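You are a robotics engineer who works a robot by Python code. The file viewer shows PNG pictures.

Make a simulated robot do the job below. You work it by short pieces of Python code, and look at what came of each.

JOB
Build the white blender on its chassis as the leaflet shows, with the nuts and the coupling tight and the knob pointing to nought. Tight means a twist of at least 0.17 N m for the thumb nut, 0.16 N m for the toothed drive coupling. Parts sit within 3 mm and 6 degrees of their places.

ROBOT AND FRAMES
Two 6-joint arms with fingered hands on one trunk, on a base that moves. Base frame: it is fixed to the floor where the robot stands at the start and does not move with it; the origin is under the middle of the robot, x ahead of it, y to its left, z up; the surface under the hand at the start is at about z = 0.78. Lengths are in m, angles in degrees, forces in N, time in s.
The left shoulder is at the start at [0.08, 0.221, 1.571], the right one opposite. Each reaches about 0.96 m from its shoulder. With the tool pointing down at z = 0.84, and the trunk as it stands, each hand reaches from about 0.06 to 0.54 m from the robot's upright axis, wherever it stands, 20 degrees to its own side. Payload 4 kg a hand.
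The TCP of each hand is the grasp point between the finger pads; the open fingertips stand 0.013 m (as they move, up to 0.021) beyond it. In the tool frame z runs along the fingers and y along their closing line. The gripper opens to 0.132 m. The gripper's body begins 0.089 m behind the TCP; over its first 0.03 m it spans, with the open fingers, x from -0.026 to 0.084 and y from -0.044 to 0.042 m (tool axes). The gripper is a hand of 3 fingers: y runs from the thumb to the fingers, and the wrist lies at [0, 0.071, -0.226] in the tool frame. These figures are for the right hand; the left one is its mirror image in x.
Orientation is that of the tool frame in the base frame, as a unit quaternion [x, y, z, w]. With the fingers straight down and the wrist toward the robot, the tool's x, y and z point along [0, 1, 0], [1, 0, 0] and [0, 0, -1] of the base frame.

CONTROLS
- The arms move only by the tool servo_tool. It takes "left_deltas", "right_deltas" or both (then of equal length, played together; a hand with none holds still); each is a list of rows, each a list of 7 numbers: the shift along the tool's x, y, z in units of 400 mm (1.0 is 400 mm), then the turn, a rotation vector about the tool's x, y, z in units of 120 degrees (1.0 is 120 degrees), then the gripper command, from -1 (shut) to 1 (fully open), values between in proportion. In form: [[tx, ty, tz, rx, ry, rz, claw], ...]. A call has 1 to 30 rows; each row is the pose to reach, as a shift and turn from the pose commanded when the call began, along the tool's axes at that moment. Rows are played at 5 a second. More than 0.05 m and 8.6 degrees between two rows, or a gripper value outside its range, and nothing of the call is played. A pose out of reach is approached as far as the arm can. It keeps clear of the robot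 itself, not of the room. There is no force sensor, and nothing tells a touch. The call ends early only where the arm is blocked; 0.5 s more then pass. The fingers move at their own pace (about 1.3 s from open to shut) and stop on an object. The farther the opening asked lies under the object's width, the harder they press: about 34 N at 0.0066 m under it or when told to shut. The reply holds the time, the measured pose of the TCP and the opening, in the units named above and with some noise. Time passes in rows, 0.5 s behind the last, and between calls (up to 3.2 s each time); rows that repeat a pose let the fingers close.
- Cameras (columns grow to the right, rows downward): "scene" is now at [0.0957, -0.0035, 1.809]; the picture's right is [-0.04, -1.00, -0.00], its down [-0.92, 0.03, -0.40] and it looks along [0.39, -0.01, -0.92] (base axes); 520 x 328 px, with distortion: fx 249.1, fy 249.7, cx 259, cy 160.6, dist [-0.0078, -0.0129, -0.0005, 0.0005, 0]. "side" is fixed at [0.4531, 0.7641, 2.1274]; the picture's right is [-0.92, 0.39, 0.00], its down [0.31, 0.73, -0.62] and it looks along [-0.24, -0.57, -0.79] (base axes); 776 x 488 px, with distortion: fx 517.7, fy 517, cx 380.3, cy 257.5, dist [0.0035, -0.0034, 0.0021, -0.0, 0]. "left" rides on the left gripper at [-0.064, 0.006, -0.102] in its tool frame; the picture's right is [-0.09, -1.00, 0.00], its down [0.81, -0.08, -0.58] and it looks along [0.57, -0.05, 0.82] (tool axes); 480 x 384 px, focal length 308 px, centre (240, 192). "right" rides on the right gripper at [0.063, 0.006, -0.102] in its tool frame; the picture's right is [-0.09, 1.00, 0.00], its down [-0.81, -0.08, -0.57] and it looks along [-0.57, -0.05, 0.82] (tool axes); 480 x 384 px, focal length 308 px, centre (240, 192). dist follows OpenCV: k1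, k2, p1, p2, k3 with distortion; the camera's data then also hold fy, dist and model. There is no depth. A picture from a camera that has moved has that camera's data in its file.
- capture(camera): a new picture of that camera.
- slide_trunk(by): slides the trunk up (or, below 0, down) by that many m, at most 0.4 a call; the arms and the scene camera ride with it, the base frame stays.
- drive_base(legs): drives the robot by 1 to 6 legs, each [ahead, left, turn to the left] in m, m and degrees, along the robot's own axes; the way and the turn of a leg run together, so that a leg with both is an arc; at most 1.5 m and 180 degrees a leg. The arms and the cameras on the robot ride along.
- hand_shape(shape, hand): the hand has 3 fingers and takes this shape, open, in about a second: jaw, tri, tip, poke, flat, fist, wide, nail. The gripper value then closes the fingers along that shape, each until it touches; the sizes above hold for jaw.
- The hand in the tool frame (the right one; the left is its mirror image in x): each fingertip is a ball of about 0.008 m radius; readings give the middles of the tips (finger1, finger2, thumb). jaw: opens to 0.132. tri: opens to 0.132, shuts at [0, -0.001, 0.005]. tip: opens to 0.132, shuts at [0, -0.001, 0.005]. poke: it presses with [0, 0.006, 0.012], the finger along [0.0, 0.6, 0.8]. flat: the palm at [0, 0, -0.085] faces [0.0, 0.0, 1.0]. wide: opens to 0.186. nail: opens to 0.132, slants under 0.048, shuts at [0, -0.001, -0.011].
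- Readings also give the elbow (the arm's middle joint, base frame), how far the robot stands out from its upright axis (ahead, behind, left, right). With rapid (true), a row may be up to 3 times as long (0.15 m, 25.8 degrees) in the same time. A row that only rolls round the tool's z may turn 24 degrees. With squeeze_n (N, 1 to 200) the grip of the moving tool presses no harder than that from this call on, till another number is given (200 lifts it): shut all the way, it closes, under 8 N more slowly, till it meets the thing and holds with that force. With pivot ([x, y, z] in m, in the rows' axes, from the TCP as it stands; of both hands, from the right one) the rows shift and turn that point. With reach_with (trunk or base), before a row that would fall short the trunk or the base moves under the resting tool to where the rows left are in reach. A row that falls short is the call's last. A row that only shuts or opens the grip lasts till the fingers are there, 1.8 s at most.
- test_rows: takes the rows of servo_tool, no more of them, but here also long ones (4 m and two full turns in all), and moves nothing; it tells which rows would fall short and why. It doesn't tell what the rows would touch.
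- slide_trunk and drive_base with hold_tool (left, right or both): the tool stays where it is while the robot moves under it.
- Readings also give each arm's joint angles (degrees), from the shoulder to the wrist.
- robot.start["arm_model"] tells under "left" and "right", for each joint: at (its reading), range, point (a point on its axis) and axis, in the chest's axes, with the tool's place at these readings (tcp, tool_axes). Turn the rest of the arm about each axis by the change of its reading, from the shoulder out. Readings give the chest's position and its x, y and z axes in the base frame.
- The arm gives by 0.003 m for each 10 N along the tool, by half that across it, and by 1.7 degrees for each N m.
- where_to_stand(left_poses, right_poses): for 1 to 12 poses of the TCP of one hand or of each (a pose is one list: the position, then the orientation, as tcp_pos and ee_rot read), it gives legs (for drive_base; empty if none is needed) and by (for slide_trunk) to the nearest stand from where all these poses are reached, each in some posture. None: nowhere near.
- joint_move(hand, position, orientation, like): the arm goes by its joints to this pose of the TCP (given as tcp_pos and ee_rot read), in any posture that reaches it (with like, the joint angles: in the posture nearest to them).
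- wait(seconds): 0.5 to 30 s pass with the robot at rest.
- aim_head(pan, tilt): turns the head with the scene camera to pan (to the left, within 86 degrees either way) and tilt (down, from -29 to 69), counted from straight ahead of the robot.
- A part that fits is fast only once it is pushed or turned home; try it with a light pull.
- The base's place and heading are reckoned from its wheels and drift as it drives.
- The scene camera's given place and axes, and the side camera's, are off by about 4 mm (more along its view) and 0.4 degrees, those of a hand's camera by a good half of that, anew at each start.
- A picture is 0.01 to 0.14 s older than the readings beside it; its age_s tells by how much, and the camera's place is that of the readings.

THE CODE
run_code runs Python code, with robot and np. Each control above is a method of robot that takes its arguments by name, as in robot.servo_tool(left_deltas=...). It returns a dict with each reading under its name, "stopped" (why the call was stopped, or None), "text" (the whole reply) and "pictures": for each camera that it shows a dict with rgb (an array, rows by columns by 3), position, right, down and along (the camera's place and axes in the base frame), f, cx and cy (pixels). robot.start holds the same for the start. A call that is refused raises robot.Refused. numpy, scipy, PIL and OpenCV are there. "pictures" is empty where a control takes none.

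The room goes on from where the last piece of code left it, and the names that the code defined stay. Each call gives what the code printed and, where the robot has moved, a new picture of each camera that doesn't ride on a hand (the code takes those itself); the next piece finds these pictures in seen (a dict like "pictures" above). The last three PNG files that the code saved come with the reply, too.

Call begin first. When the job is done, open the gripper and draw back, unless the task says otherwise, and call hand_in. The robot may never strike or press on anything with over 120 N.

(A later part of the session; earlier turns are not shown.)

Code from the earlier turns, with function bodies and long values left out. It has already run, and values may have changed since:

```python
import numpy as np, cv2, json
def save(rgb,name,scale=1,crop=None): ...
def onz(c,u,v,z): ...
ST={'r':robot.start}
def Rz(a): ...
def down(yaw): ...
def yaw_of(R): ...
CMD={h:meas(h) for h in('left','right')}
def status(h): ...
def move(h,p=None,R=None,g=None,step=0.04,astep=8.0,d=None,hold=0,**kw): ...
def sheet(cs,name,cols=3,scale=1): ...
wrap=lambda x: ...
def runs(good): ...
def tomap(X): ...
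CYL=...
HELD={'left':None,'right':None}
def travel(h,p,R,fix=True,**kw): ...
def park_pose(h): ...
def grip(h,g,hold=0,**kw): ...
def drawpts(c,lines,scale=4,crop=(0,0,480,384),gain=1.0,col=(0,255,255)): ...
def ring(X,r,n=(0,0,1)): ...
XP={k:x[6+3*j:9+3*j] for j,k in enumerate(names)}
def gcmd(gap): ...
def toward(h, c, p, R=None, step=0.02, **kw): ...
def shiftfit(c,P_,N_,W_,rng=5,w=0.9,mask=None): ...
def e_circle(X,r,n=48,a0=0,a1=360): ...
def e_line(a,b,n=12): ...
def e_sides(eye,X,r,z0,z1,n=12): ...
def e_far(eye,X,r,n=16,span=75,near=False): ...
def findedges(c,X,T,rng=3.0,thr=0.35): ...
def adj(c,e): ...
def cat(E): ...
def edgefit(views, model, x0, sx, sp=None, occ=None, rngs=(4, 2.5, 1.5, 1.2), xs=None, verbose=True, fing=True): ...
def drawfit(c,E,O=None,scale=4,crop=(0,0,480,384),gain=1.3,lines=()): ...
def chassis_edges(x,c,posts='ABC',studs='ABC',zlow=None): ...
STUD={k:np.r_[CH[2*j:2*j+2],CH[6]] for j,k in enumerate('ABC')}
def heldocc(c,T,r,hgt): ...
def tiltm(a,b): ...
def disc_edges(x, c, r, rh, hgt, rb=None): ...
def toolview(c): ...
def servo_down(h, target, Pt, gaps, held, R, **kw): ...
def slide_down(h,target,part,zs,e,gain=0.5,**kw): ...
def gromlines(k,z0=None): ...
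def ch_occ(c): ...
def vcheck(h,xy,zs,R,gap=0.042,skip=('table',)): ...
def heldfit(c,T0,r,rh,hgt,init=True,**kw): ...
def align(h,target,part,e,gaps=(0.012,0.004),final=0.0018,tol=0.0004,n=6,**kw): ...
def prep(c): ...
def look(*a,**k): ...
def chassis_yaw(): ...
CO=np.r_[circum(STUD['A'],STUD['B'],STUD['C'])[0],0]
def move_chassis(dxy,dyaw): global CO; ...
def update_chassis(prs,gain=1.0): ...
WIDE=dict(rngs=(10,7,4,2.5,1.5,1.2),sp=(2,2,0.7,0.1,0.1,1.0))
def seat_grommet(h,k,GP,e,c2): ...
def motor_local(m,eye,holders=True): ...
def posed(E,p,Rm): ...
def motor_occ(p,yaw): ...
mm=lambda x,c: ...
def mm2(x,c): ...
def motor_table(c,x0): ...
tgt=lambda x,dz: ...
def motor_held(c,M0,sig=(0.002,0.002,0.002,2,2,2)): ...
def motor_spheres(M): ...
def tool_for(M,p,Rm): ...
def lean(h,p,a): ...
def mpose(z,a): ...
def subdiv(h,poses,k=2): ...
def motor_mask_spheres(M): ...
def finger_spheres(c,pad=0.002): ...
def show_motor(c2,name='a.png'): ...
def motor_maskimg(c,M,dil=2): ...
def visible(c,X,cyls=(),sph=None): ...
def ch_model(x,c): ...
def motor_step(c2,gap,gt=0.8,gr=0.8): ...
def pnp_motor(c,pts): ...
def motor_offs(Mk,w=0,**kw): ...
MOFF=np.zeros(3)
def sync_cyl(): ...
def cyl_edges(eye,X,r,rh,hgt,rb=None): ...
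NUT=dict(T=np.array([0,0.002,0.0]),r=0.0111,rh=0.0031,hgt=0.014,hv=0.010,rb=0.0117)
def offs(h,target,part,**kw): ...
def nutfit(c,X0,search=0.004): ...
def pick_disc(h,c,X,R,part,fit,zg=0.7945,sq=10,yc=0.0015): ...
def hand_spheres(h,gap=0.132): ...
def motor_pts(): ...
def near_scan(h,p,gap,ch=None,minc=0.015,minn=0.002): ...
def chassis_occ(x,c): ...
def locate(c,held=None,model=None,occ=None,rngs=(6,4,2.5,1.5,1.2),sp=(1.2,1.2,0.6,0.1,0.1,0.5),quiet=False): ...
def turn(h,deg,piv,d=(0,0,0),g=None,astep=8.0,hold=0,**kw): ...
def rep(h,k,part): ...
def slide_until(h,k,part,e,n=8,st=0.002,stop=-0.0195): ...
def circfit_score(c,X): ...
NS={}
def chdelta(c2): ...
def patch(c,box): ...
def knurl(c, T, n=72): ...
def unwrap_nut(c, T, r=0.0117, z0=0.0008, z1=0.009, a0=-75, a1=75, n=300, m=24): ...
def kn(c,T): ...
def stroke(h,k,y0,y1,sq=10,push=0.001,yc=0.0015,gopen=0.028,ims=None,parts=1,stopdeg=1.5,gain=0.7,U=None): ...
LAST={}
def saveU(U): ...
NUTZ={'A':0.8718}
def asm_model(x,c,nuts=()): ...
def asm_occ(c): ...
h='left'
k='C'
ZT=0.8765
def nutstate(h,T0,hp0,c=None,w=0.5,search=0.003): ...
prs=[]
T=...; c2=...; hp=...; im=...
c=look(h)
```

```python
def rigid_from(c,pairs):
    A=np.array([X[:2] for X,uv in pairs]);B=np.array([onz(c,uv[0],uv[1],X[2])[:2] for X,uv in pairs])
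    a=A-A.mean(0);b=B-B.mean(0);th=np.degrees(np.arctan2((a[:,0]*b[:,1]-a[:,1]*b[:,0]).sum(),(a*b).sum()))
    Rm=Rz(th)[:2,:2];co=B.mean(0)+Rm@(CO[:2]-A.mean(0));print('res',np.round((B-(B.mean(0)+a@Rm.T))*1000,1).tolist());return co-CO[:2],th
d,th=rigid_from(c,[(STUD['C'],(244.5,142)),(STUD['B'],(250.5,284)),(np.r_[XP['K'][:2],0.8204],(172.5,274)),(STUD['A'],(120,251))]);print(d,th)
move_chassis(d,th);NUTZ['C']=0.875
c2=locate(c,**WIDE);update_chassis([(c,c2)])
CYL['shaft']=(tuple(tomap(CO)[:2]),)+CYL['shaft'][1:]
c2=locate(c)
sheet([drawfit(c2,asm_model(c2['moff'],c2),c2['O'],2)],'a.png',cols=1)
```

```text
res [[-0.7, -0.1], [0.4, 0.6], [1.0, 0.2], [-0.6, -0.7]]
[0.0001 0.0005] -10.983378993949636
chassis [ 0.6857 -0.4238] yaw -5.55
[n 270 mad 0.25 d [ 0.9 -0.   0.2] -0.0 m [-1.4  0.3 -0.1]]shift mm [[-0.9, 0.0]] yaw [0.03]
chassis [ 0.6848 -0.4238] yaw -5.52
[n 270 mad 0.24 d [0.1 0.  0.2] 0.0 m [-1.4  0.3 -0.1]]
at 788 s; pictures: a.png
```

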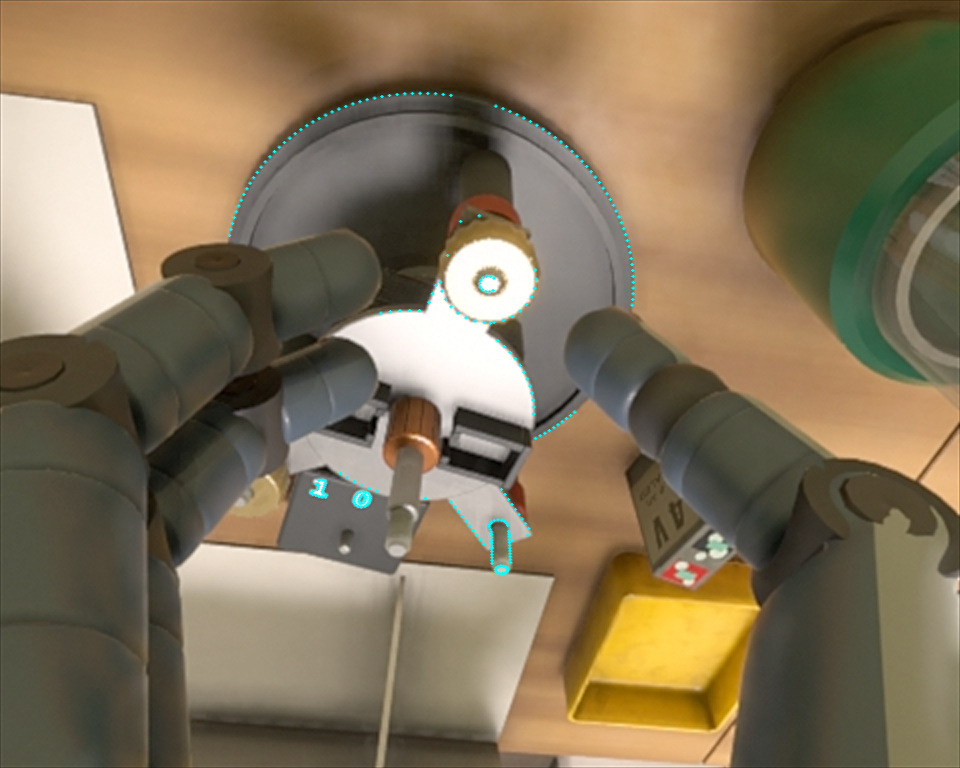

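```python
print(runs(near_scan('left',np.r_[STUD['C'][:2],0.8725],0.03)),runs(near_scan('left',np.r_[STUD['C'][:2],0.8725],0.03,minn=0.0015)))
def stroke(h,k,y0,y1,sq=5,push=0.0005,yc=0.0015,gopen=0.028,ims=None,parts=1,stopdeg=1.5,gain=0.7,U=None,tz=0.0005):
    S=NS[k];pv=np.array([0,yc,0])
    grip(h,gcmd(gopen));turn(h,wrap(y0-yaw_of(CMD[h][1])),pv,d=(0,0,S.get('push',0)))
    T=np.array([0,yc,0])
    for i in range(3):
        T,hp,c,im=nutstate(h,T,S['hp'],w=0 if i==0 else 0.5);e=T-[0,yc,tz]
        if np.linalg.norm(e[:2])>0.005: ims is not None and ims.append(im);print('far',T);return True
        if np.linalg.norm(e[:2])<0.001 and abs(e[2])<0.001: break
        move(h,d=CMD[h][1]@(gain*e),verbose=False);T=T-gain*e
    grip(h,-1,hold=1,squeeze_n=sq);S['push']=push;T2=T;stop=False;s='';us=[];hps=[hp]
    if U is not None:
        T2,_,c,_=nutstate(h,T,S['hp'],w=0);us.append(kn(c,T2))
    for j in range(parts):
        turn(h,(y1-y0)/parts,np.r_[T[:2],0],d=(0,0,-push if j==0 else 0));S['n']=S.get('n',0)+abs(y1-y0)/parts
        T2,hp2,c,im2=nutstate(h,T2,S['hp'],w=0);hps.append(hp2);us.append(kn(c,T2));c2=locate(c,(T2,0.0117,0.014),quiet=True,rngs=(12,8,4,2),sp=(3,3,0.7,0.1,0.1,2.0));d,dy=chdelta(c2);nok=c2['O'][2].sum();LAST['c2']=c2
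        s+=f" | {np.round(d*1000,1)} {dy:.1f} n{nok}"
        if abs(dy)>stopdeg or np.linalg.norm(d)>0.0035 or nok<60: stop=True;break
    S['hp']=float(np.clip(np.median(hps),S['hp']-0.0003,S['hp']+0.0006));NUTZ[k]=ZT-S['hp']
    print(f"{k} {S['n']:.0f} T {np.round(T*1000,1)} tip {np.round(np.array(hps)*1000,1)} z {c['tp'][2]:.4f} gap {ST['r'][h+'_finger_gap']}"+s)
    if ims is not None: ims+=[im,im2]
    if U is not None:
        while len(us)<parts+1: us.append(us[0]*0)
        U.append(np.vstack(us))
    return stop
def onto_nut(h,k,y,yc=0.0015):
    R=down(y);toward(h,look(h),np.r_[STUD[k][:2],NUTZ[k]+0.018]-R[:,1]*yc,R)
    for dz in(0.007,0.001):
        c=look(h);c2=locate(c,quiet=True,**WIDE);e=c2['tp']-(np.r_[STUD[k][:2],NUTZ[k]+dz]-R[:,1]*yc);print('onto',np.round(e*1000,1),c2['O'][2].sum());move(h,d=-e*[0.8,0.8,1],step=0.005,verbose=False)
    NS[k]['push']=0
NS['C']['hp']=0.0014
grip(h,gcmd(0.032));onto_nut(h,k,100)
ims=[];U=[]
for i in range(2):
    st=stroke(h,k,122,42,sq=5,parts=2,ims=ims,U=U)
    if st: print('stop');break
sheet(ims,'a.png',cols=4,scale=0.7)
```

```text
[] []
onto [-1.3 -0.2 10.5] 258
onto [ 1.4 -0.8  6.4] 225
C 402 T [ 0.7  1.6 -0.3] tip [0.  1.6 1.4] z 0.8759 gap 0.013 | [ 0.9 -1.2] -0.0 n275 | [ 1.  -1.1] -0.1 n206
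C 482 T [-0.8  1.7  1. ] tip [2.6 0.6 1.4] z 0.8751 gap 0.0127 | [ 0.3 -1.3] -0.2 n270 | [ 0.4 -1.2] -0.2 n202
at 808 s; pictures: scene, side, a.png
```

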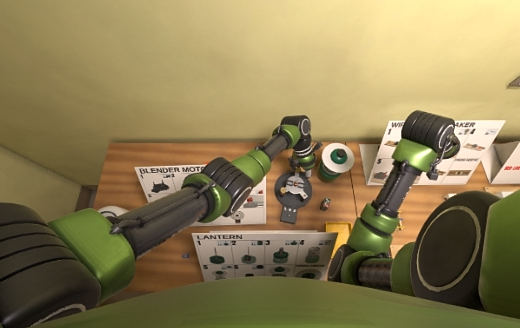

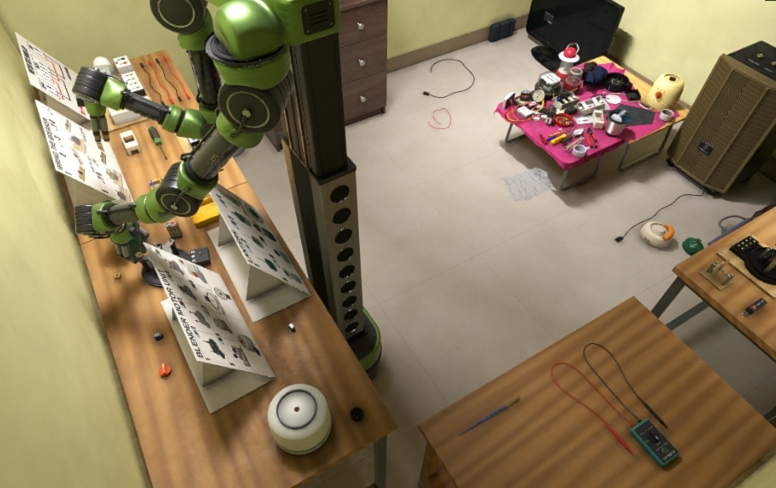

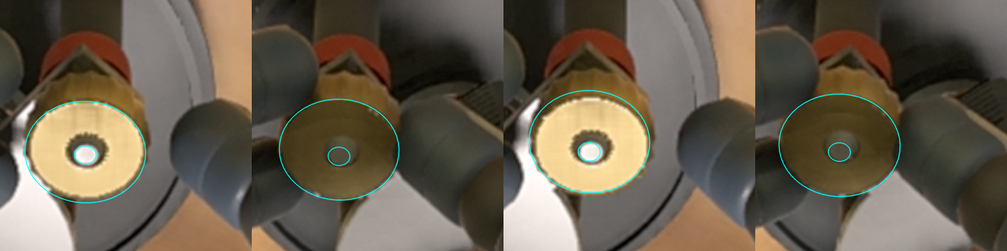

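```python
ZT=0.7807;ZS=0.8765
def nutstate(h,T0,hp0,c=None,w=0.5,search=0.003):
    c=c or look(h,w=w);tc=prep(toolview(c));sp_=finger_spheres(tc,-0.0005)[[0,1,2,18,19,20,36,37,38]];tc2={k:v for k,v in tc.items() if k!='tips'}
    best=None;tz=c['tp'][2]-(ZS-hp0)
    for dx,dy in[(0,0),(-1,0),(1,0),(0,-1),(0,1),(-1,-1),(1,1),(-1,1),(1,-1),(-2,0),(2,0),(0,2),(0,-2)]:
        T=np.array([T0[0]+dx*0.0012,T0[1]+dy*0.0012,tz]);E0=[e_circle(T,0.0109,72)];keep=visible(tc,cat(E0)[0],(),sp_)
        def model(x,c):
            X,Tn=cat([e_circle(np.r_[x[:2],tz],x[2],72)]);return [(X[keep],Tn[keep])]
        x,_,O,sd=edgefit([tc2],model,np.r_[T[:2],0.0109],[0.002,0.002,0.0004],rngs=(3,1.5,1.0),verbose=False);n=O[0][2].sum()
        if best is None or n>best[0]: best=(n,np.r_[x[:2],tz],keep,x[2])
        if n>0.9*keep.sum(): break
    x=best[1];sc=[];LAST['r']=best[3]
    for hp in np.arange(hp0-0.002,hp0+0.002,0.0001):
        X,s=circfit_score(tc,x-[0,0,hp]);sc.append((s,hp))
    hp=max(sc)[1]
    im=drawpts(tc,[ring(x,best[3]),ring(x-[0,0,hp],0.002)],3,(190,105,310,225),1.2)
    return x,hp,c,im
def stroke(h,k,y0,y1,sq=5,push=0.0005,yc=0.0015,gopen=0.028,ims=None,parts=1,stopdeg=1.5,gain=0.7,U=None,tz=0.0005):
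    S=NS[k];pv=np.array([0,yc,0])
    grip(h,gcmd(gopen));turn(h,wrap(y0-yaw_of(CMD[h][1])),pv,d=(0,0,S.get('push',0)))
    T=np.array([0,yc,0])
    for i in range(3):
        T,hp,c,im=nutstate(h,T,S['hp'],w=0 if i==0 else 0.5);e=T-[0,yc,tz]
        if np.linalg.norm(e[:2])>0.005: ims is not None and ims.append(im);print('far',T);return True
        if np.linalg.norm(e[:2])<0.001 and abs(e[2])<0.001: break
        move(h,d=CMD[h][1]@(gain*e),verbose=False);T=T-gain*e
    grip(h,-1,hold=1,squeeze_n=sq);S['push']=push;T2=T;stop=False;s='';us=[];hps=[hp];rs=[LAST['r']]
    if U is not None:
        T2,_,c,_=nutstate(h,T,S['hp'],w=0);us.append(kn(c,T2))
    for j in range(parts):
        turn(h,(y1-y0)/parts,np.r_[T[:2],0],d=(0,0,-push if j==0 else 0));S['n']=S.get('n',0)+abs(y1-y0)/parts
        T2,hp2,c,im2=nutstate(h,T2,S['hp'],w=0);hps.append(hp2);rs.append(LAST['r']);us.append(kn(c,T2));c2=locate(c,(T2,0.0117,0.014),quiet=True,rngs=(12,8,4,2),sp=(3,3,0.7,0.1,0.1,2.0));d,dy=chdelta(c2);nok=c2['O'][2].sum();LAST['c2']=c2
        s+=f" | {np.round(d*1000,1)} {dy:.1f} n{nok}"
        if abs(dy)>stopdeg or np.linalg.norm(d)>0.0035 or nok<60: stop=True;break
    S['hp']=float(np.clip(np.median(hps),S['hp']-0.0003,S['hp']+0.0006));NUTZ[k]=ZS-S['hp']
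    print(f"{k} {S['n']:.0f} T {np.round(T*1000,1)} tip {np.round(np.array(hps)*1000,1)} r {np.mean(rs)*1000:.2f} z {c['tp'][2]:.4f} gap {ST['r'][h+'_finger_gap']}"+s)
    if ims is not None: ims+=[im,im2]
    if U is not None:
        while len(us)<parts+1: us.append(us[0]*0)
        U.append(np.vstack(us))
    return stop
print(runs(near_scan('left',np.r_[STUD['C'][:2],0.8725],0.03)))
ims=[];U=[]
for i in range(4):
    st=stroke(h,k,122,42,sq=5,parts=2,ims=ims,U=U)
    if st: print('stop');break
sheet(ims[-4:],'a.png',cols=4,scale=0.7)
```

```text
[(-150, -110), (35, 135), (175, 175)]
C 562 T [-0.6  0.9  0.3] tip [1.6 1.4 1.9] r 10.61 z 0.8754 gap 0.0134 | [-0.1 -1.4] -0.1 n274 | [-0.1 -1.1] 0.0 n202
C 642 T [0.3 1.5 0.5] tip [1.5 1.6 2.3] r 10.76 z 0.8745 gap 0.0114 | [ 1.7 -2.4] -0.1 n270 | [ 0.7 -0.9] 0.0 n205
C 722 T [0.2 1.3 1. ] tip [1.8 1.7 2.2] r 10.64 z 0.8749 gap 0.0142 | [ 0.5 -0.5] -0.2 n271 | [ 1.  -0.9] 0.0 n195
C 802 T [0.4 1.9 0.9] tip [2.2 2.  2.6] r 10.62 z 0.8751 gap 0.0125 | [ 0.7 -1.1] -0.0 n272 | [ 0.7 -0.6] -0.0 n199
at 847 s; pictures: scene, side, a.png
```

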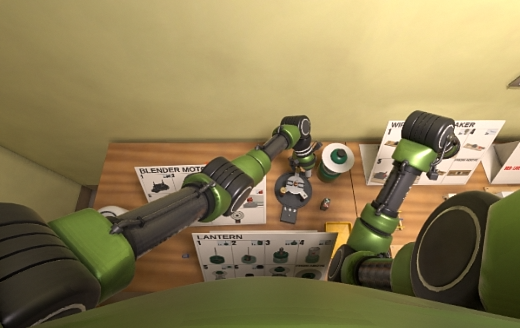

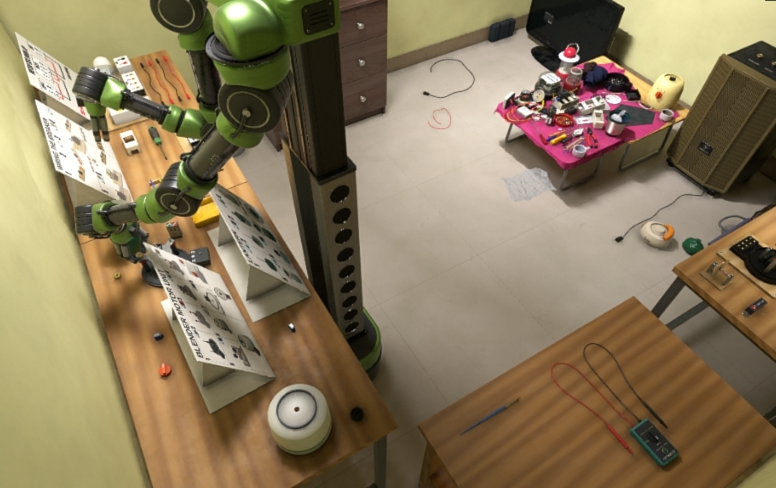

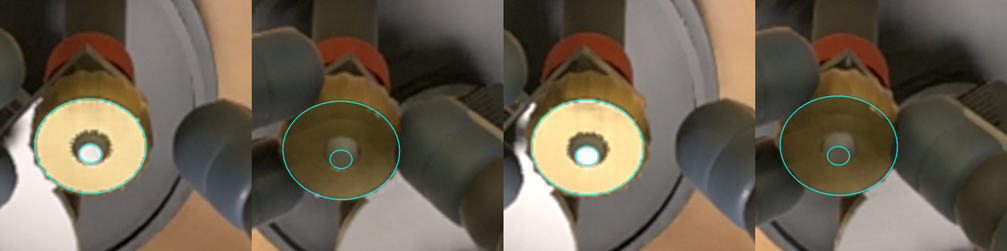

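```python
import time
t0=time.time();ims=[];U=[]
for i in range(8):
    st=stroke(h,k,122,42,sq=5,parts=2,ims=ims,U=U)
    if st: print('stop');break
    if time.time()-t0>150: break
print(time.time()-t0)
```

```text
C 882 T [-0.5  0.7  0.5] tip [2.3 2.1 2.9] r 10.56 z 0.8746 gap 0.0147 | [ 0.5 -0. ] -0.0 n267 | [ 0.3 -1.2] -0.2 n202
C 962 T [0.7 0.9 0.5] tip [2.4 2.3 2.9] r 10.68 z 0.8750 gap 0.015 | [ 0.5 -0.5] 0.1 n264 | [ 0.8 -0.7] 0.1 n204
C 1042 T [-0.8  1.2 -0.1] tip [2.6 2.7 3.2] r 10.65 z 0.8737 gap 0.0154 | [ 1.1 -0.2] -0.0 n265 | [ 0.8 -0.8] 0.1 n205
C 1122 T [0.4 1.  0.1] tip [2.8 2.8 3.3] r 10.64 z 0.8733 gap 0.0137 | [ 0.5 -0.2] -0.1 n271 | [-0.3 -1.4] -0.0 n201
151.80644488334656
at 886 s; pictures: scene, side
```

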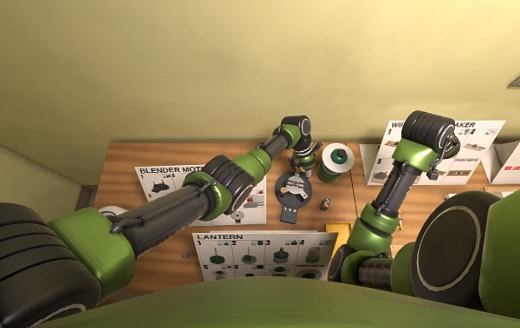

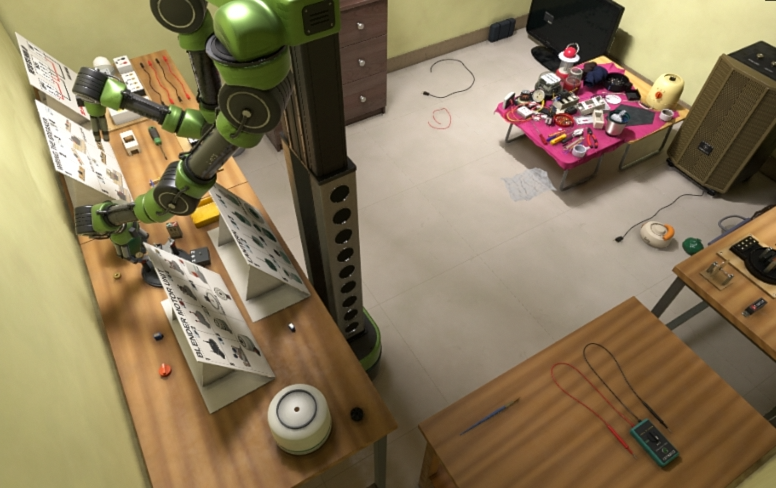

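```python
t0=time.time();ims=[];U=[]
for i in range(5):
    st=stroke(h,k,122,42,sq=5,parts=3,ims=ims,U=U)
    if st: print('stop');break
    if time.time()-t0>200: break
print(time.time()-t0);saveU(U)
```

```text
C 1202 T [-0.   2.   0.7] tip [3.  3.  3.4 3.6] r 10.63 z 0.8729 gap 0.0131 | [ 0.  -0.3] 0.1 n234 | [ 0.1 -0.9] 0.2 n235 | [ 0.8 -1.1] -0.1 n198
C 1282 T [-0.1  1.2  1.1] tip [3.2 3.  3.6 3.9] r 10.66 z 0.8724 gap 0.0148 | [ 0.8 -0.9] -0.1 n238 | [ 1.4 -1.2] 0.1 n232 | [ 1.1 -0.8] 0.1 n203
C 1362 T [-0.1  1.4  1. ] tip [3.3 3.3 3.6 3.8] r 10.65 z 0.8728 gap 0.0166 | [0.4 0.6] -0.2 n236 | [ 1.2 -0.7] 0.1 n227 | [ 0.9 -0.9] -0.1 n203
C 1442 T [-0.3  1.4 -0. ] tip [3.8 3.5 4.  4.2] r 10.61 z 0.8735 gap 0.0155 | [ 1.2 -1. ] -0.1 n232 | [ 1.1 -1.3] 0.1 n228 | [ 0.5 -0.7] 0.1 n202
C 1522 T [0.  1.8 0.5] tip [3.8 3.8 4.3 4.4] r 10.72 z 0.8720 gap 0.0144 | [ 1.4 -1.2] -0.2 n233 | [ 1.  -1.7] 0.2 n224 | [ 1.1 -1. ] 0.0 n202
199.55336737632751
at 932 s; pictures: scene, side, u.png
```

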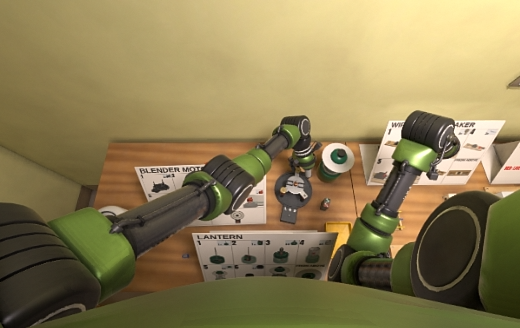

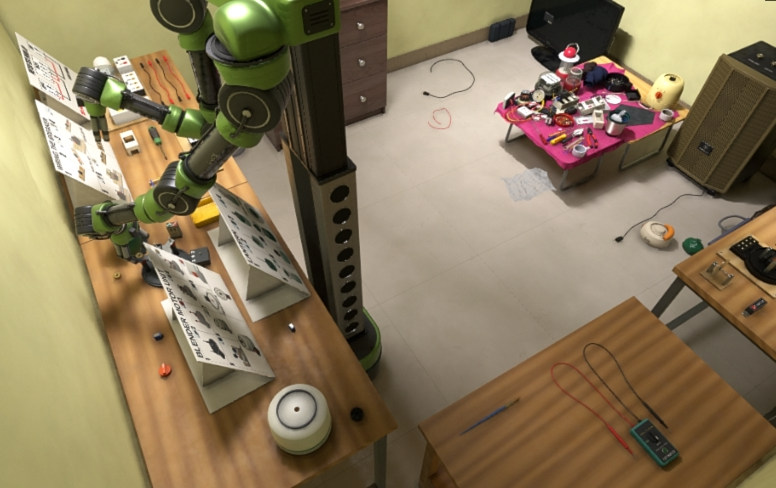

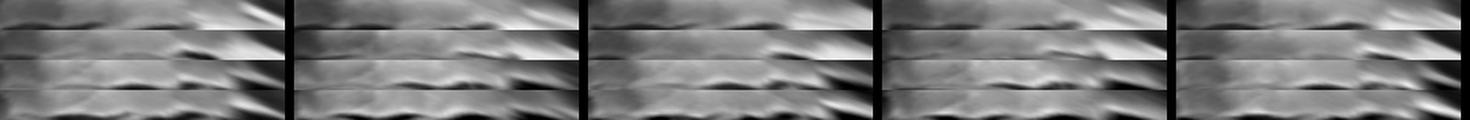

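```python
ims=[];U=[]
st=stroke(h,k,122,42,sq=5,parts=4,ims=ims,U=U,tz=0.001)
if not st:
    U=[];st=stroke(h,k,75,45,sq=5,parts=6,ims=ims,U=U,tz=0.001)
a=U[0];save(np.dstack([a]*3),'u.png',scale=3)
```

```text
C 1602 T [0.1 0.7 0.5] tip [3.9 4.3 4.  4.3 4.5] r 10.67 z 0.8728 gap 0.0095 | [ 1.2 -0.5] -0.1 n217 | [ 1.8 -1. ] -0.1 n252 | [ 0.5 -0.9] -0.2 n187 | [ 1.7 -1.3] -0.2 n194
C 1632 T [-0.5  0.9  0. ] tip [4.2 4.3 4.3 4.4 4.4 4.4 4.4] r 10.77 z 0.8731 gap 0.014 | [ 1.8 -1.3] -0.1 n235 | [ 1.5 -1.1] -0.5 n196 | [ 2.  -1.6] -0.1 n196 | [ 2.  -1.5] -0.3 n191 | [ 2.  -1.8] -0.2 n205 | [ 0.7 -0.8] -0.3 n207
at 952 s; pictures: scene, side, u.png
```

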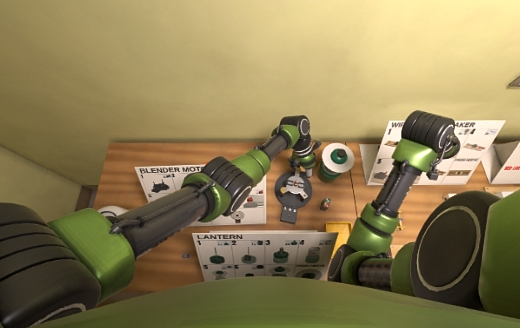

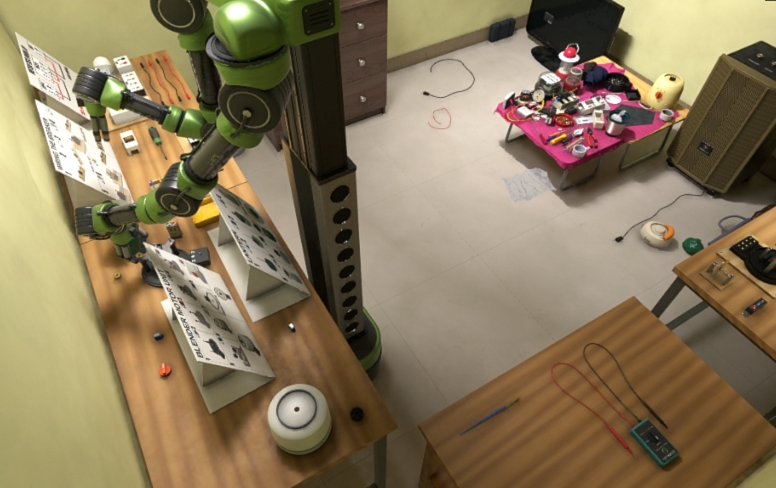

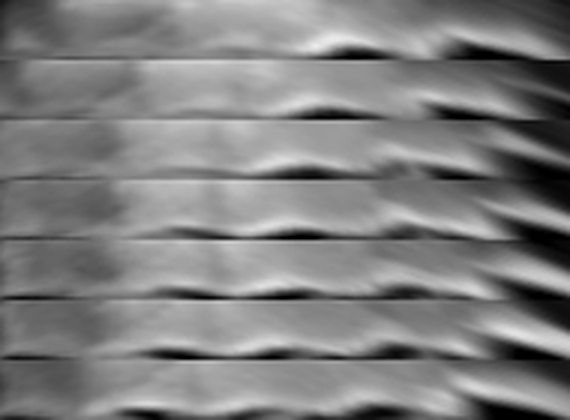

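```python
grip(h,gcmd(0.028));HELD['left']=None
T,hp,c,im=nutstate(h,[0,0.0015,0],NS[k]['hp']);c2=locate(c,(T,0.0117,0.014),**WIDE);print(chdelta(c2))
move(h,d=(0,0,0.06),step=0.012,verbose=False)
travel('left',*park_pose('left'),fix=False,iters=1500)
h='right';X0=np.array([0.8365,-0.4485,0.7948])
for y in (110,120,130): print(y,vcheck(h,X0,[0.795,0.83,0.87],down(y),0.044))
print(ST['r']['chest position'])
```

```text
[n 198 mad 0.24 d [-1.3  1.   0.2] 0.3 m [ 0.2 -0.3 -0.4]](array([ 0.0013, -0.0007]), np.float64(-0.34057141335903074))
plan left: 26 rows, clear (0.03, 'fixed', (82, 9)) goal q [   4.   -7.    0.  131.  -41.  -95. -114.] max tilt 52
110 [(0.795, 28, 43, (0.014, 'chassis', (0, 34))), (0.83, 38, 56, (0.032, 'fixed', (0, 23))), (0.87, 32, 67, (0.032, 'fixed', (0, 24)))]
120 [(0.795, 32, 47, (0.021, 'chassis', (0, 34))), (0.83, 44, 59, (0.024, 'fixed', (0, 34))), (0.87, 38, 70, (0.027, 'fixed', (0, 34)))]
130 [(0.795, 36, 51, (0.014, 'fixed', (0, 34))), (0.83, 47, 62, (0.014, 'fixed', (0, 34))), (0.87, 44, 72, (0.018, 'fixed', (0, 34)))]
[0.2793, -0.3287, 1.5476]
at 962 s; pictures: scene, side
```

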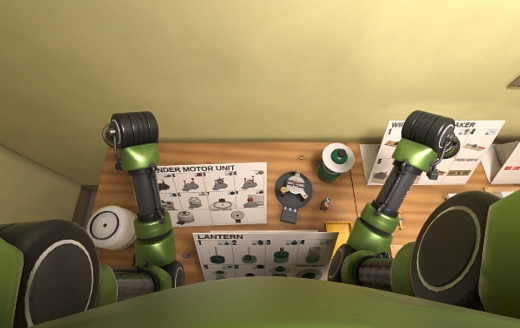

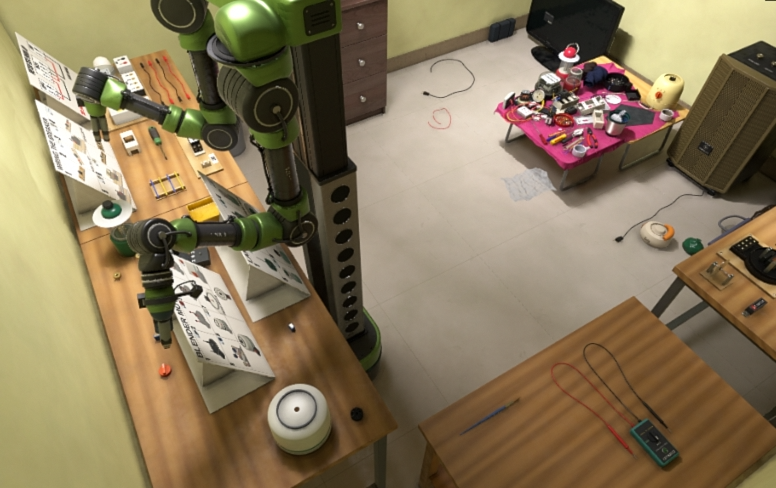

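```python
h='right';R=down(119)
grip(h,gcmd(0.044))
travel(h,np.r_[X0[:2],0.875],R,fix=False,iters=2500)
c=look(h);X=nutfit(c,X0,search=0.012);print(X)
sheet([drawpts(c,[ring(X,0.0111)],1)],'a.png',cols=1)
```

```text
plan right: 13 rows, clear (0.026, 'fixed', (34, 18)) goal q [-11.  11.   0.  71. -40. -78. -92.] max tilt 15
[ 0.8346 -0.4502  0.7948]
at 968 s; pictures: scene, side, a.png
```

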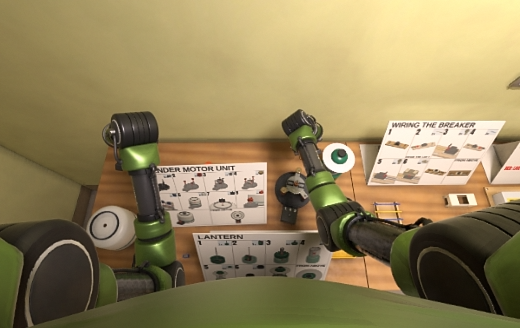

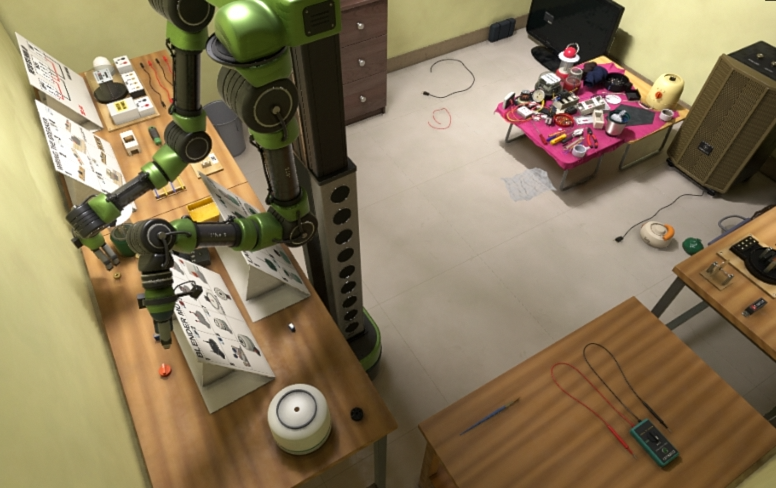

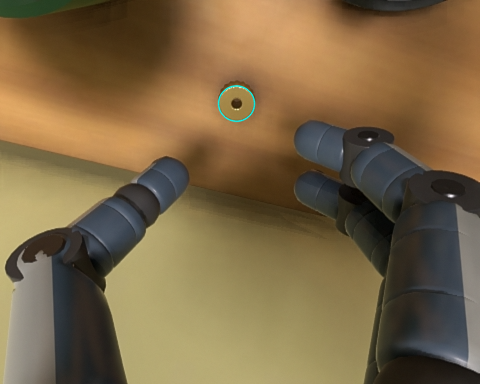

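```python
toward(h,c,np.r_[X[:2],0.832]-R[:,1]*0.0022,R);c=look(h);X=nutfit(c,X);print(X,c['tp'])
NP,im=pick_disc(h,c,X,R,NUT,nutfit,zg=0.7948,yc=0.0022)
move(h,d=(0,0,0.05),step=0.015)
for z in (0.873,0.89,0.905,0.92): print(z,runs(near_scan('right',np.r_[STUD['B'][:2],z],0.03)))
sheet([im],'a.png',cols=1,scale=0.6)
```

```text
[ 0.8353 -0.4505  0.7948] [ 0.8379 -0.4508  0.833 ]
[-0.   2.9 16.9] [ 0.8365 -0.4531  0.8117]
[-1.6  3.   0.1] [ 0.8355 -0.454   0.7949]
[-1.5  2.5 -0.1] [ 0.8353 -0.4536  0.7947]
[-1.   2.6  0.1] [ 0.8358 -0.4534  0.7949]
gap 0.0131
held [ 0.33  1.87  0.56  1.42 -0.21] gap 0.0141
right t=981.4 p=[ 0.8357 -0.4525  0.8731] yaw=119.1 err_mm=[-0.3  0.9 -0.7] rot_err=[0.3 0.1 0.2] gap=0.0141 q=[-10.7, 9.7, 0.0, 72.3, -40.7, -77.7, -92.0]
0.873 [(-115, -40), (75, 170)]
0.89 [(-155, -50), (80, 190)]
0.905 [(-155, -50), (85, 185)]
0.92 [(-155, -55), (85, 185)]
at 981 s; pictures: scene, side, a.png
```

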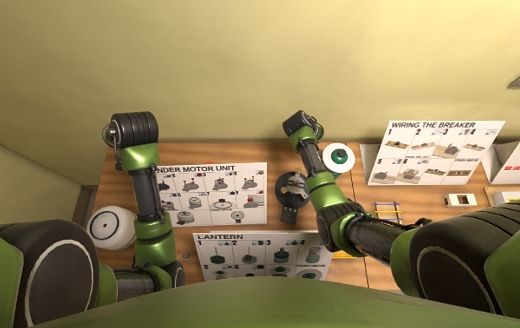

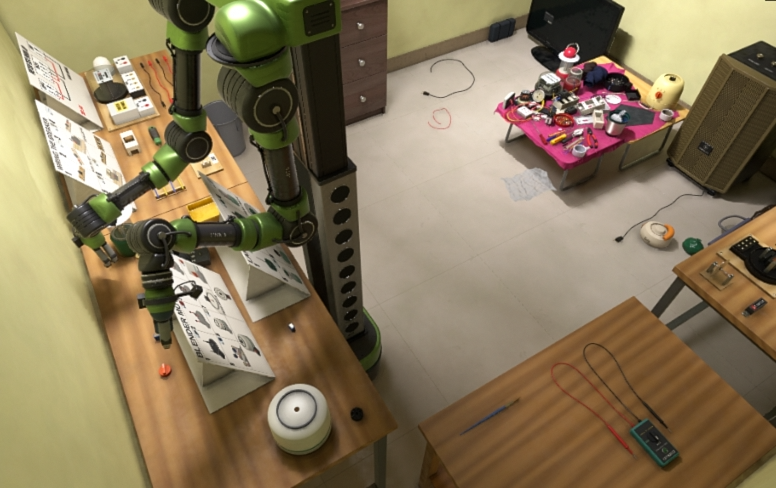

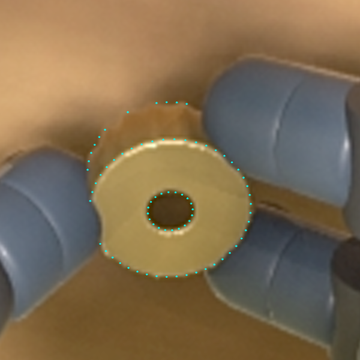

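```python
k='B';R=down(135)
p=STUD[k]+[0,0,0.014+0.03]-R@NP['T']
travel(h,p,R,fix=False,iters=2500)
e,c2=offs(h,STUD[k],NP,**WIDE)
print(chdelta(c2))
sheet([drawfit(c2,asm_model(c2['moff'],c2),c2['O'],2)],'a.png',cols=1)
```

```text
plan right: 7 rows, clear (0.026, 'fixed', (0, 34)) goal q [ -21.  -21.    0.  111.  -39.  -80. -101.] max tilt 10
[n 275 mad 0.24 d [-0.9  0.5 -0.3] 0.3 m [-0.2  0.6 -0.3]] off [ 4.4 -0.5 29.8] held [ 0.2  1.8  0.7  1.6 -0.5] 0.0141
(array([ 0.0011, -0.0004]), np.float64(-0.3179064432607762))
at 984 s; pictures: scene, side, a.png
```

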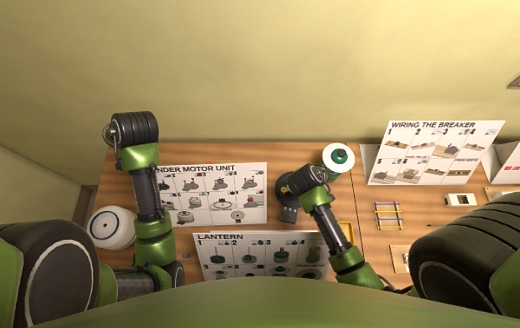

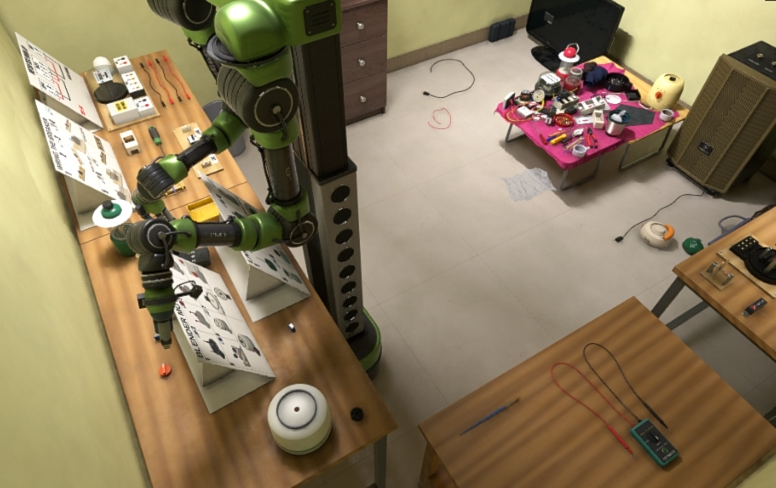

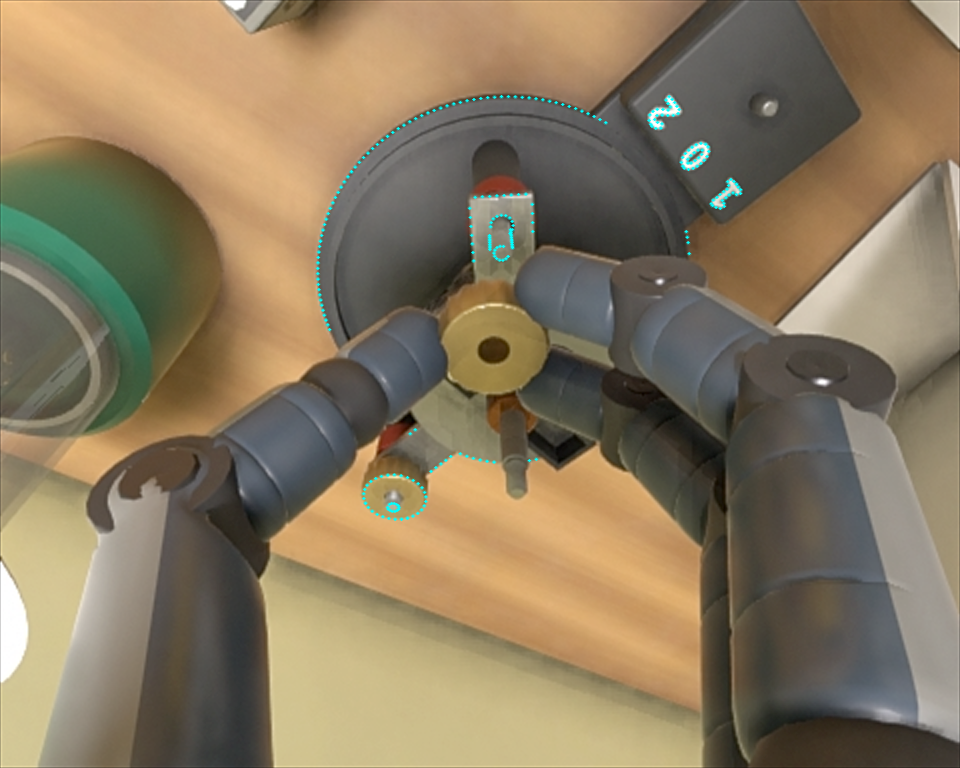

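```python
NP['T']=c2['held'][:3]
e,c2=align(h,STUD[k],NP,e)
sheet([c2['im']],'a.png',cols=1,scale=0.6)
```

```text
[n 226 mad 0.21 d [-0.8  0.3 -0.7] 0.4 m [-0.   0.6 -0.3]] off [-1.8  1.  12.1] held [ 0.1  1.8  0.8  1.6 -0.6] 0.0141
[n 219 mad 0.21 d [-1.   0.9 -0.1] 0.3 m [ 0.1  0.5 -0.2]] off [-0.5  0.1  3.6] held [-0.2  1.2  0.8  0.1  0.5] 0.0145
[n 216 mad 0.21 d [-0.4  1.  -0.1] 0.3 m [ 0.1  0.5 -0.2]] off [-0.6  0.3  3. ] held [ 0.1  1.3  0.8  0.6 -0.4] 0.0142
[n 216 mad 0.22 d [ 0.1  1.3 -0.6] 0.3 m [ 0.1  0.5 -0. ]] off [ 0.4 -0.5  1.5] held [ 0.1  1.3  0.7  0.6 -0.3] 0.0142
[n 218 mad 0.22 d [ 0.1  1.3 -0.7] 0.3 m [ 0.1  0.5 -0.1]] off [ 0.3 -0.5  1.6] held [ 0.1  1.3  0.7  0.5 -0.3] 0.0142
[n 219 mad 0.25 d [-0.1  1.1 -0.4] 0.3 m [ 0.1  0.5 -0.2]] off [0.  0.6 1.4] held [ 0.1  1.3  0.7  0.6 -0.3] 0.0142
[n 218 mad 0.26 d [-0.1  1.  -0.4] 0.3 m [ 0.1  0.6 -0.2]] off [-0.1  0.7  1.7] held [ 0.1  1.3  0.8  0.6 -0.4] 0.0142
[n 218 mad 0.25 d [-0.1  1.1 -0.3] 0.4 m [ 0.1  0.6 -0.2]] off [-0.1  0.7  1.8] held [ 0.1  1.3  0.8  0.6 -0.4] 0.0142
at 992 s; pictures: scene, side, a.png
```

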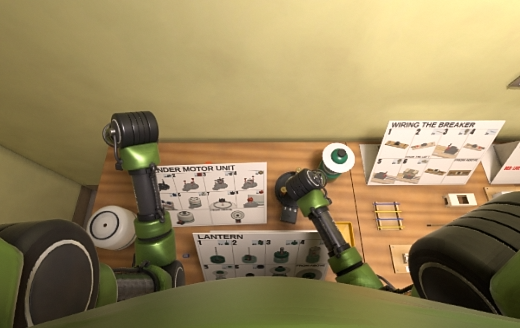

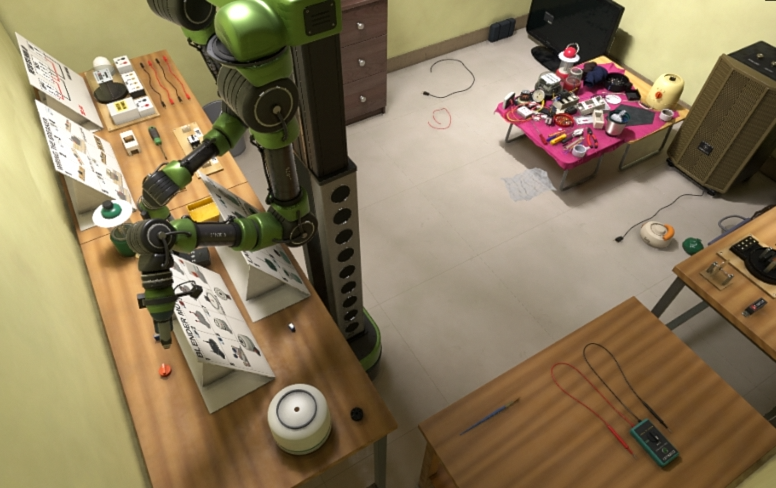

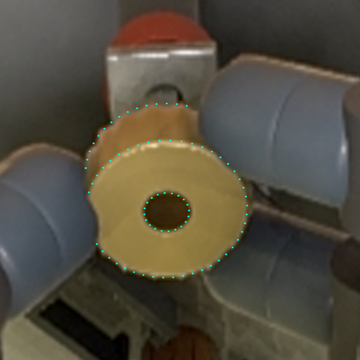

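```python
NP['T']=c2['held'][:3];NP['init']=False
move(h,d=(0,-0.0004,0),verbose=False);e,c2=offs(h,STUD[k],NP)
e,c2=slide_until(h,k,NP,e,n=9,stop=-0.0145)
sheet([c2['im']],'a.png',cols=1,scale=0.6)
```

```text
[n 216 mad 0.22 d [-0.2  0.7 -0.3] 0.2 m [ 0.2  0.4 -0. ]] off [-0.  -0.3  2.2] held [ 0.1  1.3  0.8  0.6 -0.3] 0.0142
[n 214 mad 0.24 d [ 0.1  0.9 -0.3] 0.3 m [ 0.1  0.6 -0.2]] off [-0.8 -1.3  0.4] held [ 0.   1.3  0.9  0.7 -0.4] 0.0142
      yaw 135.0 cmd 135.0 nut by readings [-1.1 -2.1  0.7] cmd-read z -0.3
      lag 0.1
[n 212 mad 0.24 d [-0.7  1.4 -0.3] 0.3 m [0.2 0.4 0. ]] off [-0.1 -1.  -1.5] held [ 0.   1.3  0.9  0.6 -0.5] 0.0142
      yaw 135.0 cmd 135.0 nut by readings [ 0.4 -2.3 -1.2] cmd-read z -0.4
      lag 0.2
[n 211 mad 0.24 d [ 0.2  0.8 -0.9] 0.2 m [0.2 0.4 0.2]] off [-0.2 -0.8 -1.9] held [ 0.1  1.3  0.4  0.6 -1.4] 0.0143
      yaw 135.0 cmd 135.0 nut by readings [-0.7 -1.7 -0.9] cmd-read z -2.2
      lag 1.9
[n 214 mad 0.23 d [-0.7  1.5 -0.1] 0.2 m [0.2 0.4 0.1]] off [-0.  -0.6 -2.3] held [ 0.2  1.2  0.2  0.2 -2.4] 0.0143
      yaw 135.0 cmd 135.0 nut by readings [ 0.2 -2.4 -2.1] cmd-read z -2.8
      lag 3.5
at 998 s; pictures: scene, side, a.png
```

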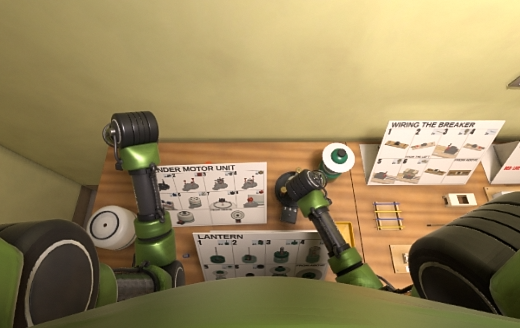

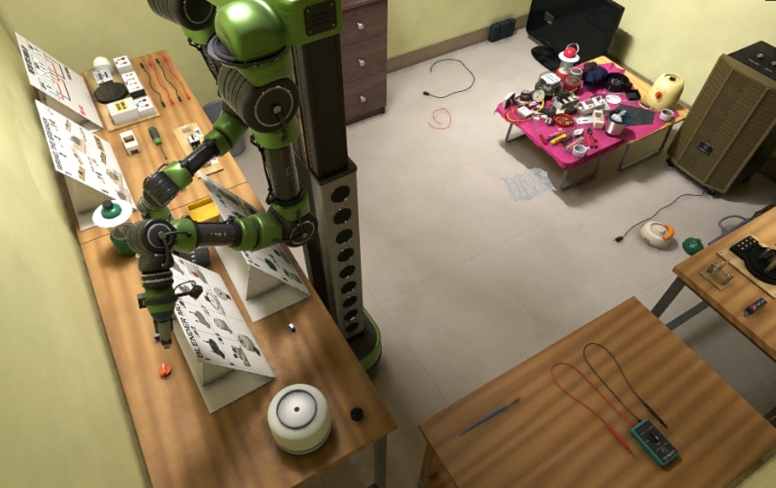

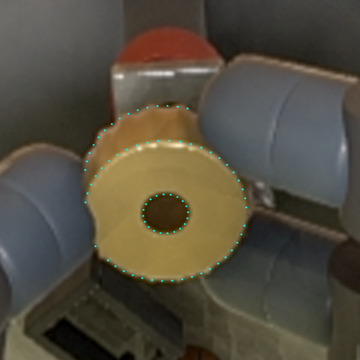

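```python
T=c2['held'][:3]
move(h,d=(0,0.0008,0.0022),step=0.001,verbose=False);e,c2=rep(h,k,NP)
turn(h,16,np.r_[T[:2],0]);turn(h,-16,np.r_[T[:2],0]);e,c2=rep(h,k,NP)
e,c2=slide_until(h,k,NP,e,n=8,stop=-0.0145)
sheet([c2['im']],'a.png',cols=1,scale=0.6)
```

```text
[n 213 mad 0.23 d [-0.6  1.4 -0.2] 0.2 m [0.3 0.4 0.1]] off [-0.2 -0.6 -2.1] held [ 0.   1.4  0.5  0.8 -1.8] 0.0147
      yaw 135.0 cmd 135.0 nut by readings [ 0.  -2.1 -1.9] cmd-read z -1.0
[n 211 mad 0.24 d [-0.8  1.1 -0.5] 0.3 m [0.3 0.4 0.1]] off [ 0.4  0.6 -3.4] held [ 0.   1.5  0.7  1.2 -2.7] 0.0147
      yaw 134.8 cmd 135.0 nut by readings [ 0.6 -0.8 -2.9] cmd-read z -0.3
[n 214 mad 0.22 d [-1.   1.  -0.2] 0.2 m [0.2 0.3 0. ]] off [ 0.6  0.5 -5.5] held [ 0.   1.6  0.7  1.2 -2.7] 0.0147
      yaw 134.8 cmd 135.0 nut by readings [ 0.9 -0.7 -5.3] cmd-read z 0.0
      lag -0.1
[n 216 mad 0.22 d [-0.6  1.1 -0.8] 0.3 m [0.3 0.4 0.1]] off [ 0.5  0.8 -7. ] held [-0.   1.5  0.6  1.3 -2.7] 0.0146
      yaw 134.8 cmd 135.0 nut by readings [ 0.4 -0.6 -6.2] cmd-read z -1.0
      lag 0.5
[n 214 mad 0.25 d [ 0.1  0.8 -0.2] 0.3 m [0.3 0.4 0.2]] off [ 0.5  0.8 -9.4] held [-0.3  1.6  1.   1.4 -0.7] 0.0141
      yaw 134.8 cmd 135.0 nut by readings [ 0.   0.1 -9.2] cmd-read z -0.2
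      lag 0.0
[n 209 mad 0.22 d [ 0.3  1.6 -0.1] 0.3 m [ 0.2  0.4 -0. ]] off [  0.6   0.6 -10.5] held [-0.4  1.7  0.8  1.5 -1. ] 0.0141
      yaw 134.8 cmd 135.0 nut by readings [ -0.1  -0.9 -10.4] cmd-read z -1.0
      lag 0.9
[n 206 mad 0.21 d [-0.8  1.6 -0.8] 0.3 m [0.4 0.4 0.1]] off [  0.7   0.4 -12.7] held [-0.2  1.2  0.7  0.4 -1. ] 0.0144
      yaw 134.9 cmd 135.0 nut by readings [  1.3  -1.2 -11.9] cmd-read z -1.3
      lag 0.7
[n 224 mad 0.24 d [-0.2  1.  -0.7] 0.3 m [0.3 0.5 0.1]] off [  0.8   0.6 -14.6] held [-0.1  1.2  0.7  0.3 -1.1] 0.0144
      yaw 134.8 cmd 135.0 nut by readings [  0.8  -0.5 -14. ] cmd-read z -1.2
      lag 0.8
at 1009 s; pictures: scene, side, a.png
```

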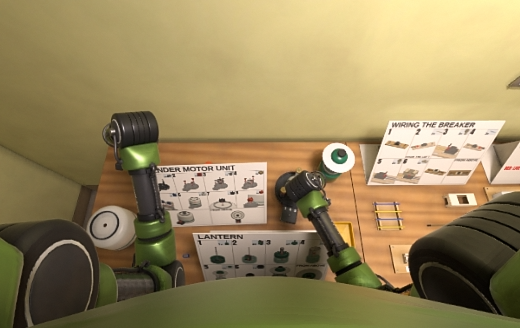

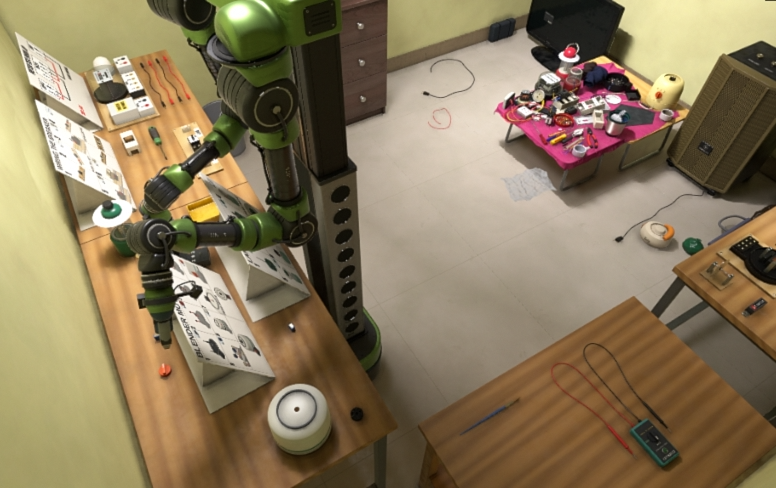

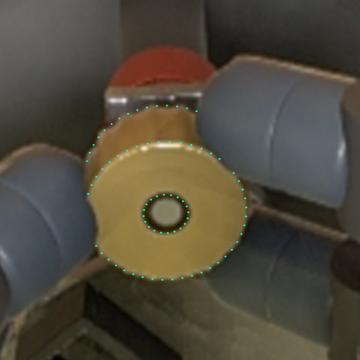

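```python
T=c2['held'][:3]
move(h,d=(0,0,-0.002),step=0.001,verbose=False)
turn(h,-48,np.r_[T[:2],0],d=(0,0,-0.0005))
e,c2=rep(h,k,NP);print(chdelta(c2))
T,hp,c,im=nutstate(h,c2['held'][:3],0.0006,w=0);print(T,hp)
NS[k]=dict(hp=0.0006,push=0.003,n=48);NUTZ[k]=ZS-0.0006
ims=[im];U=[]
for i in range(2):
    st=stroke(h,k,162,86,sq=6,parts=2,push=0.001,ims=ims,U=U)
    if st: print('stop');break
sheet(ims,'a.png',cols=5,scale=0.6)
```

```text
[n 191 mad 0.22 d [-0.9  0.3 -0.6] 0.5 m [-0.2  0.2 -0.5]] off [  1.3   0.1 -16.3] held [-0.3  1.4  0.8 -1.  -1.1] 0.0145
      yaw 86.9 cmd 87.0 nut by readings [  1.9  -0.3 -15.7] cmd-read z -2.1
(array([ 0.0012, -0.0006]), np.float64(-0.4796648244080567))
[-0.0002  0.0017  0.    ] -9.999999999999961e-05
B 124 T [-0.   0.6  1.1] tip [0.5 0.5 0.7] r 10.98 z 0.8763 gap 0.0127 | [ 0.3 -1.3] -0.4 n255 | [ 0.9 -1.6] -0.7 n236
B 200 T [0.7 1.2 0.9] tip [0.6 0.8 0.9] r 11.05 z 0.8763 gap 0.0146 | [ 1.1 -1.6] -0.3 n258 | [ 0.5 -1.5] -0.7 n237
at 1030 s; pictures: scene, side, a.png
```

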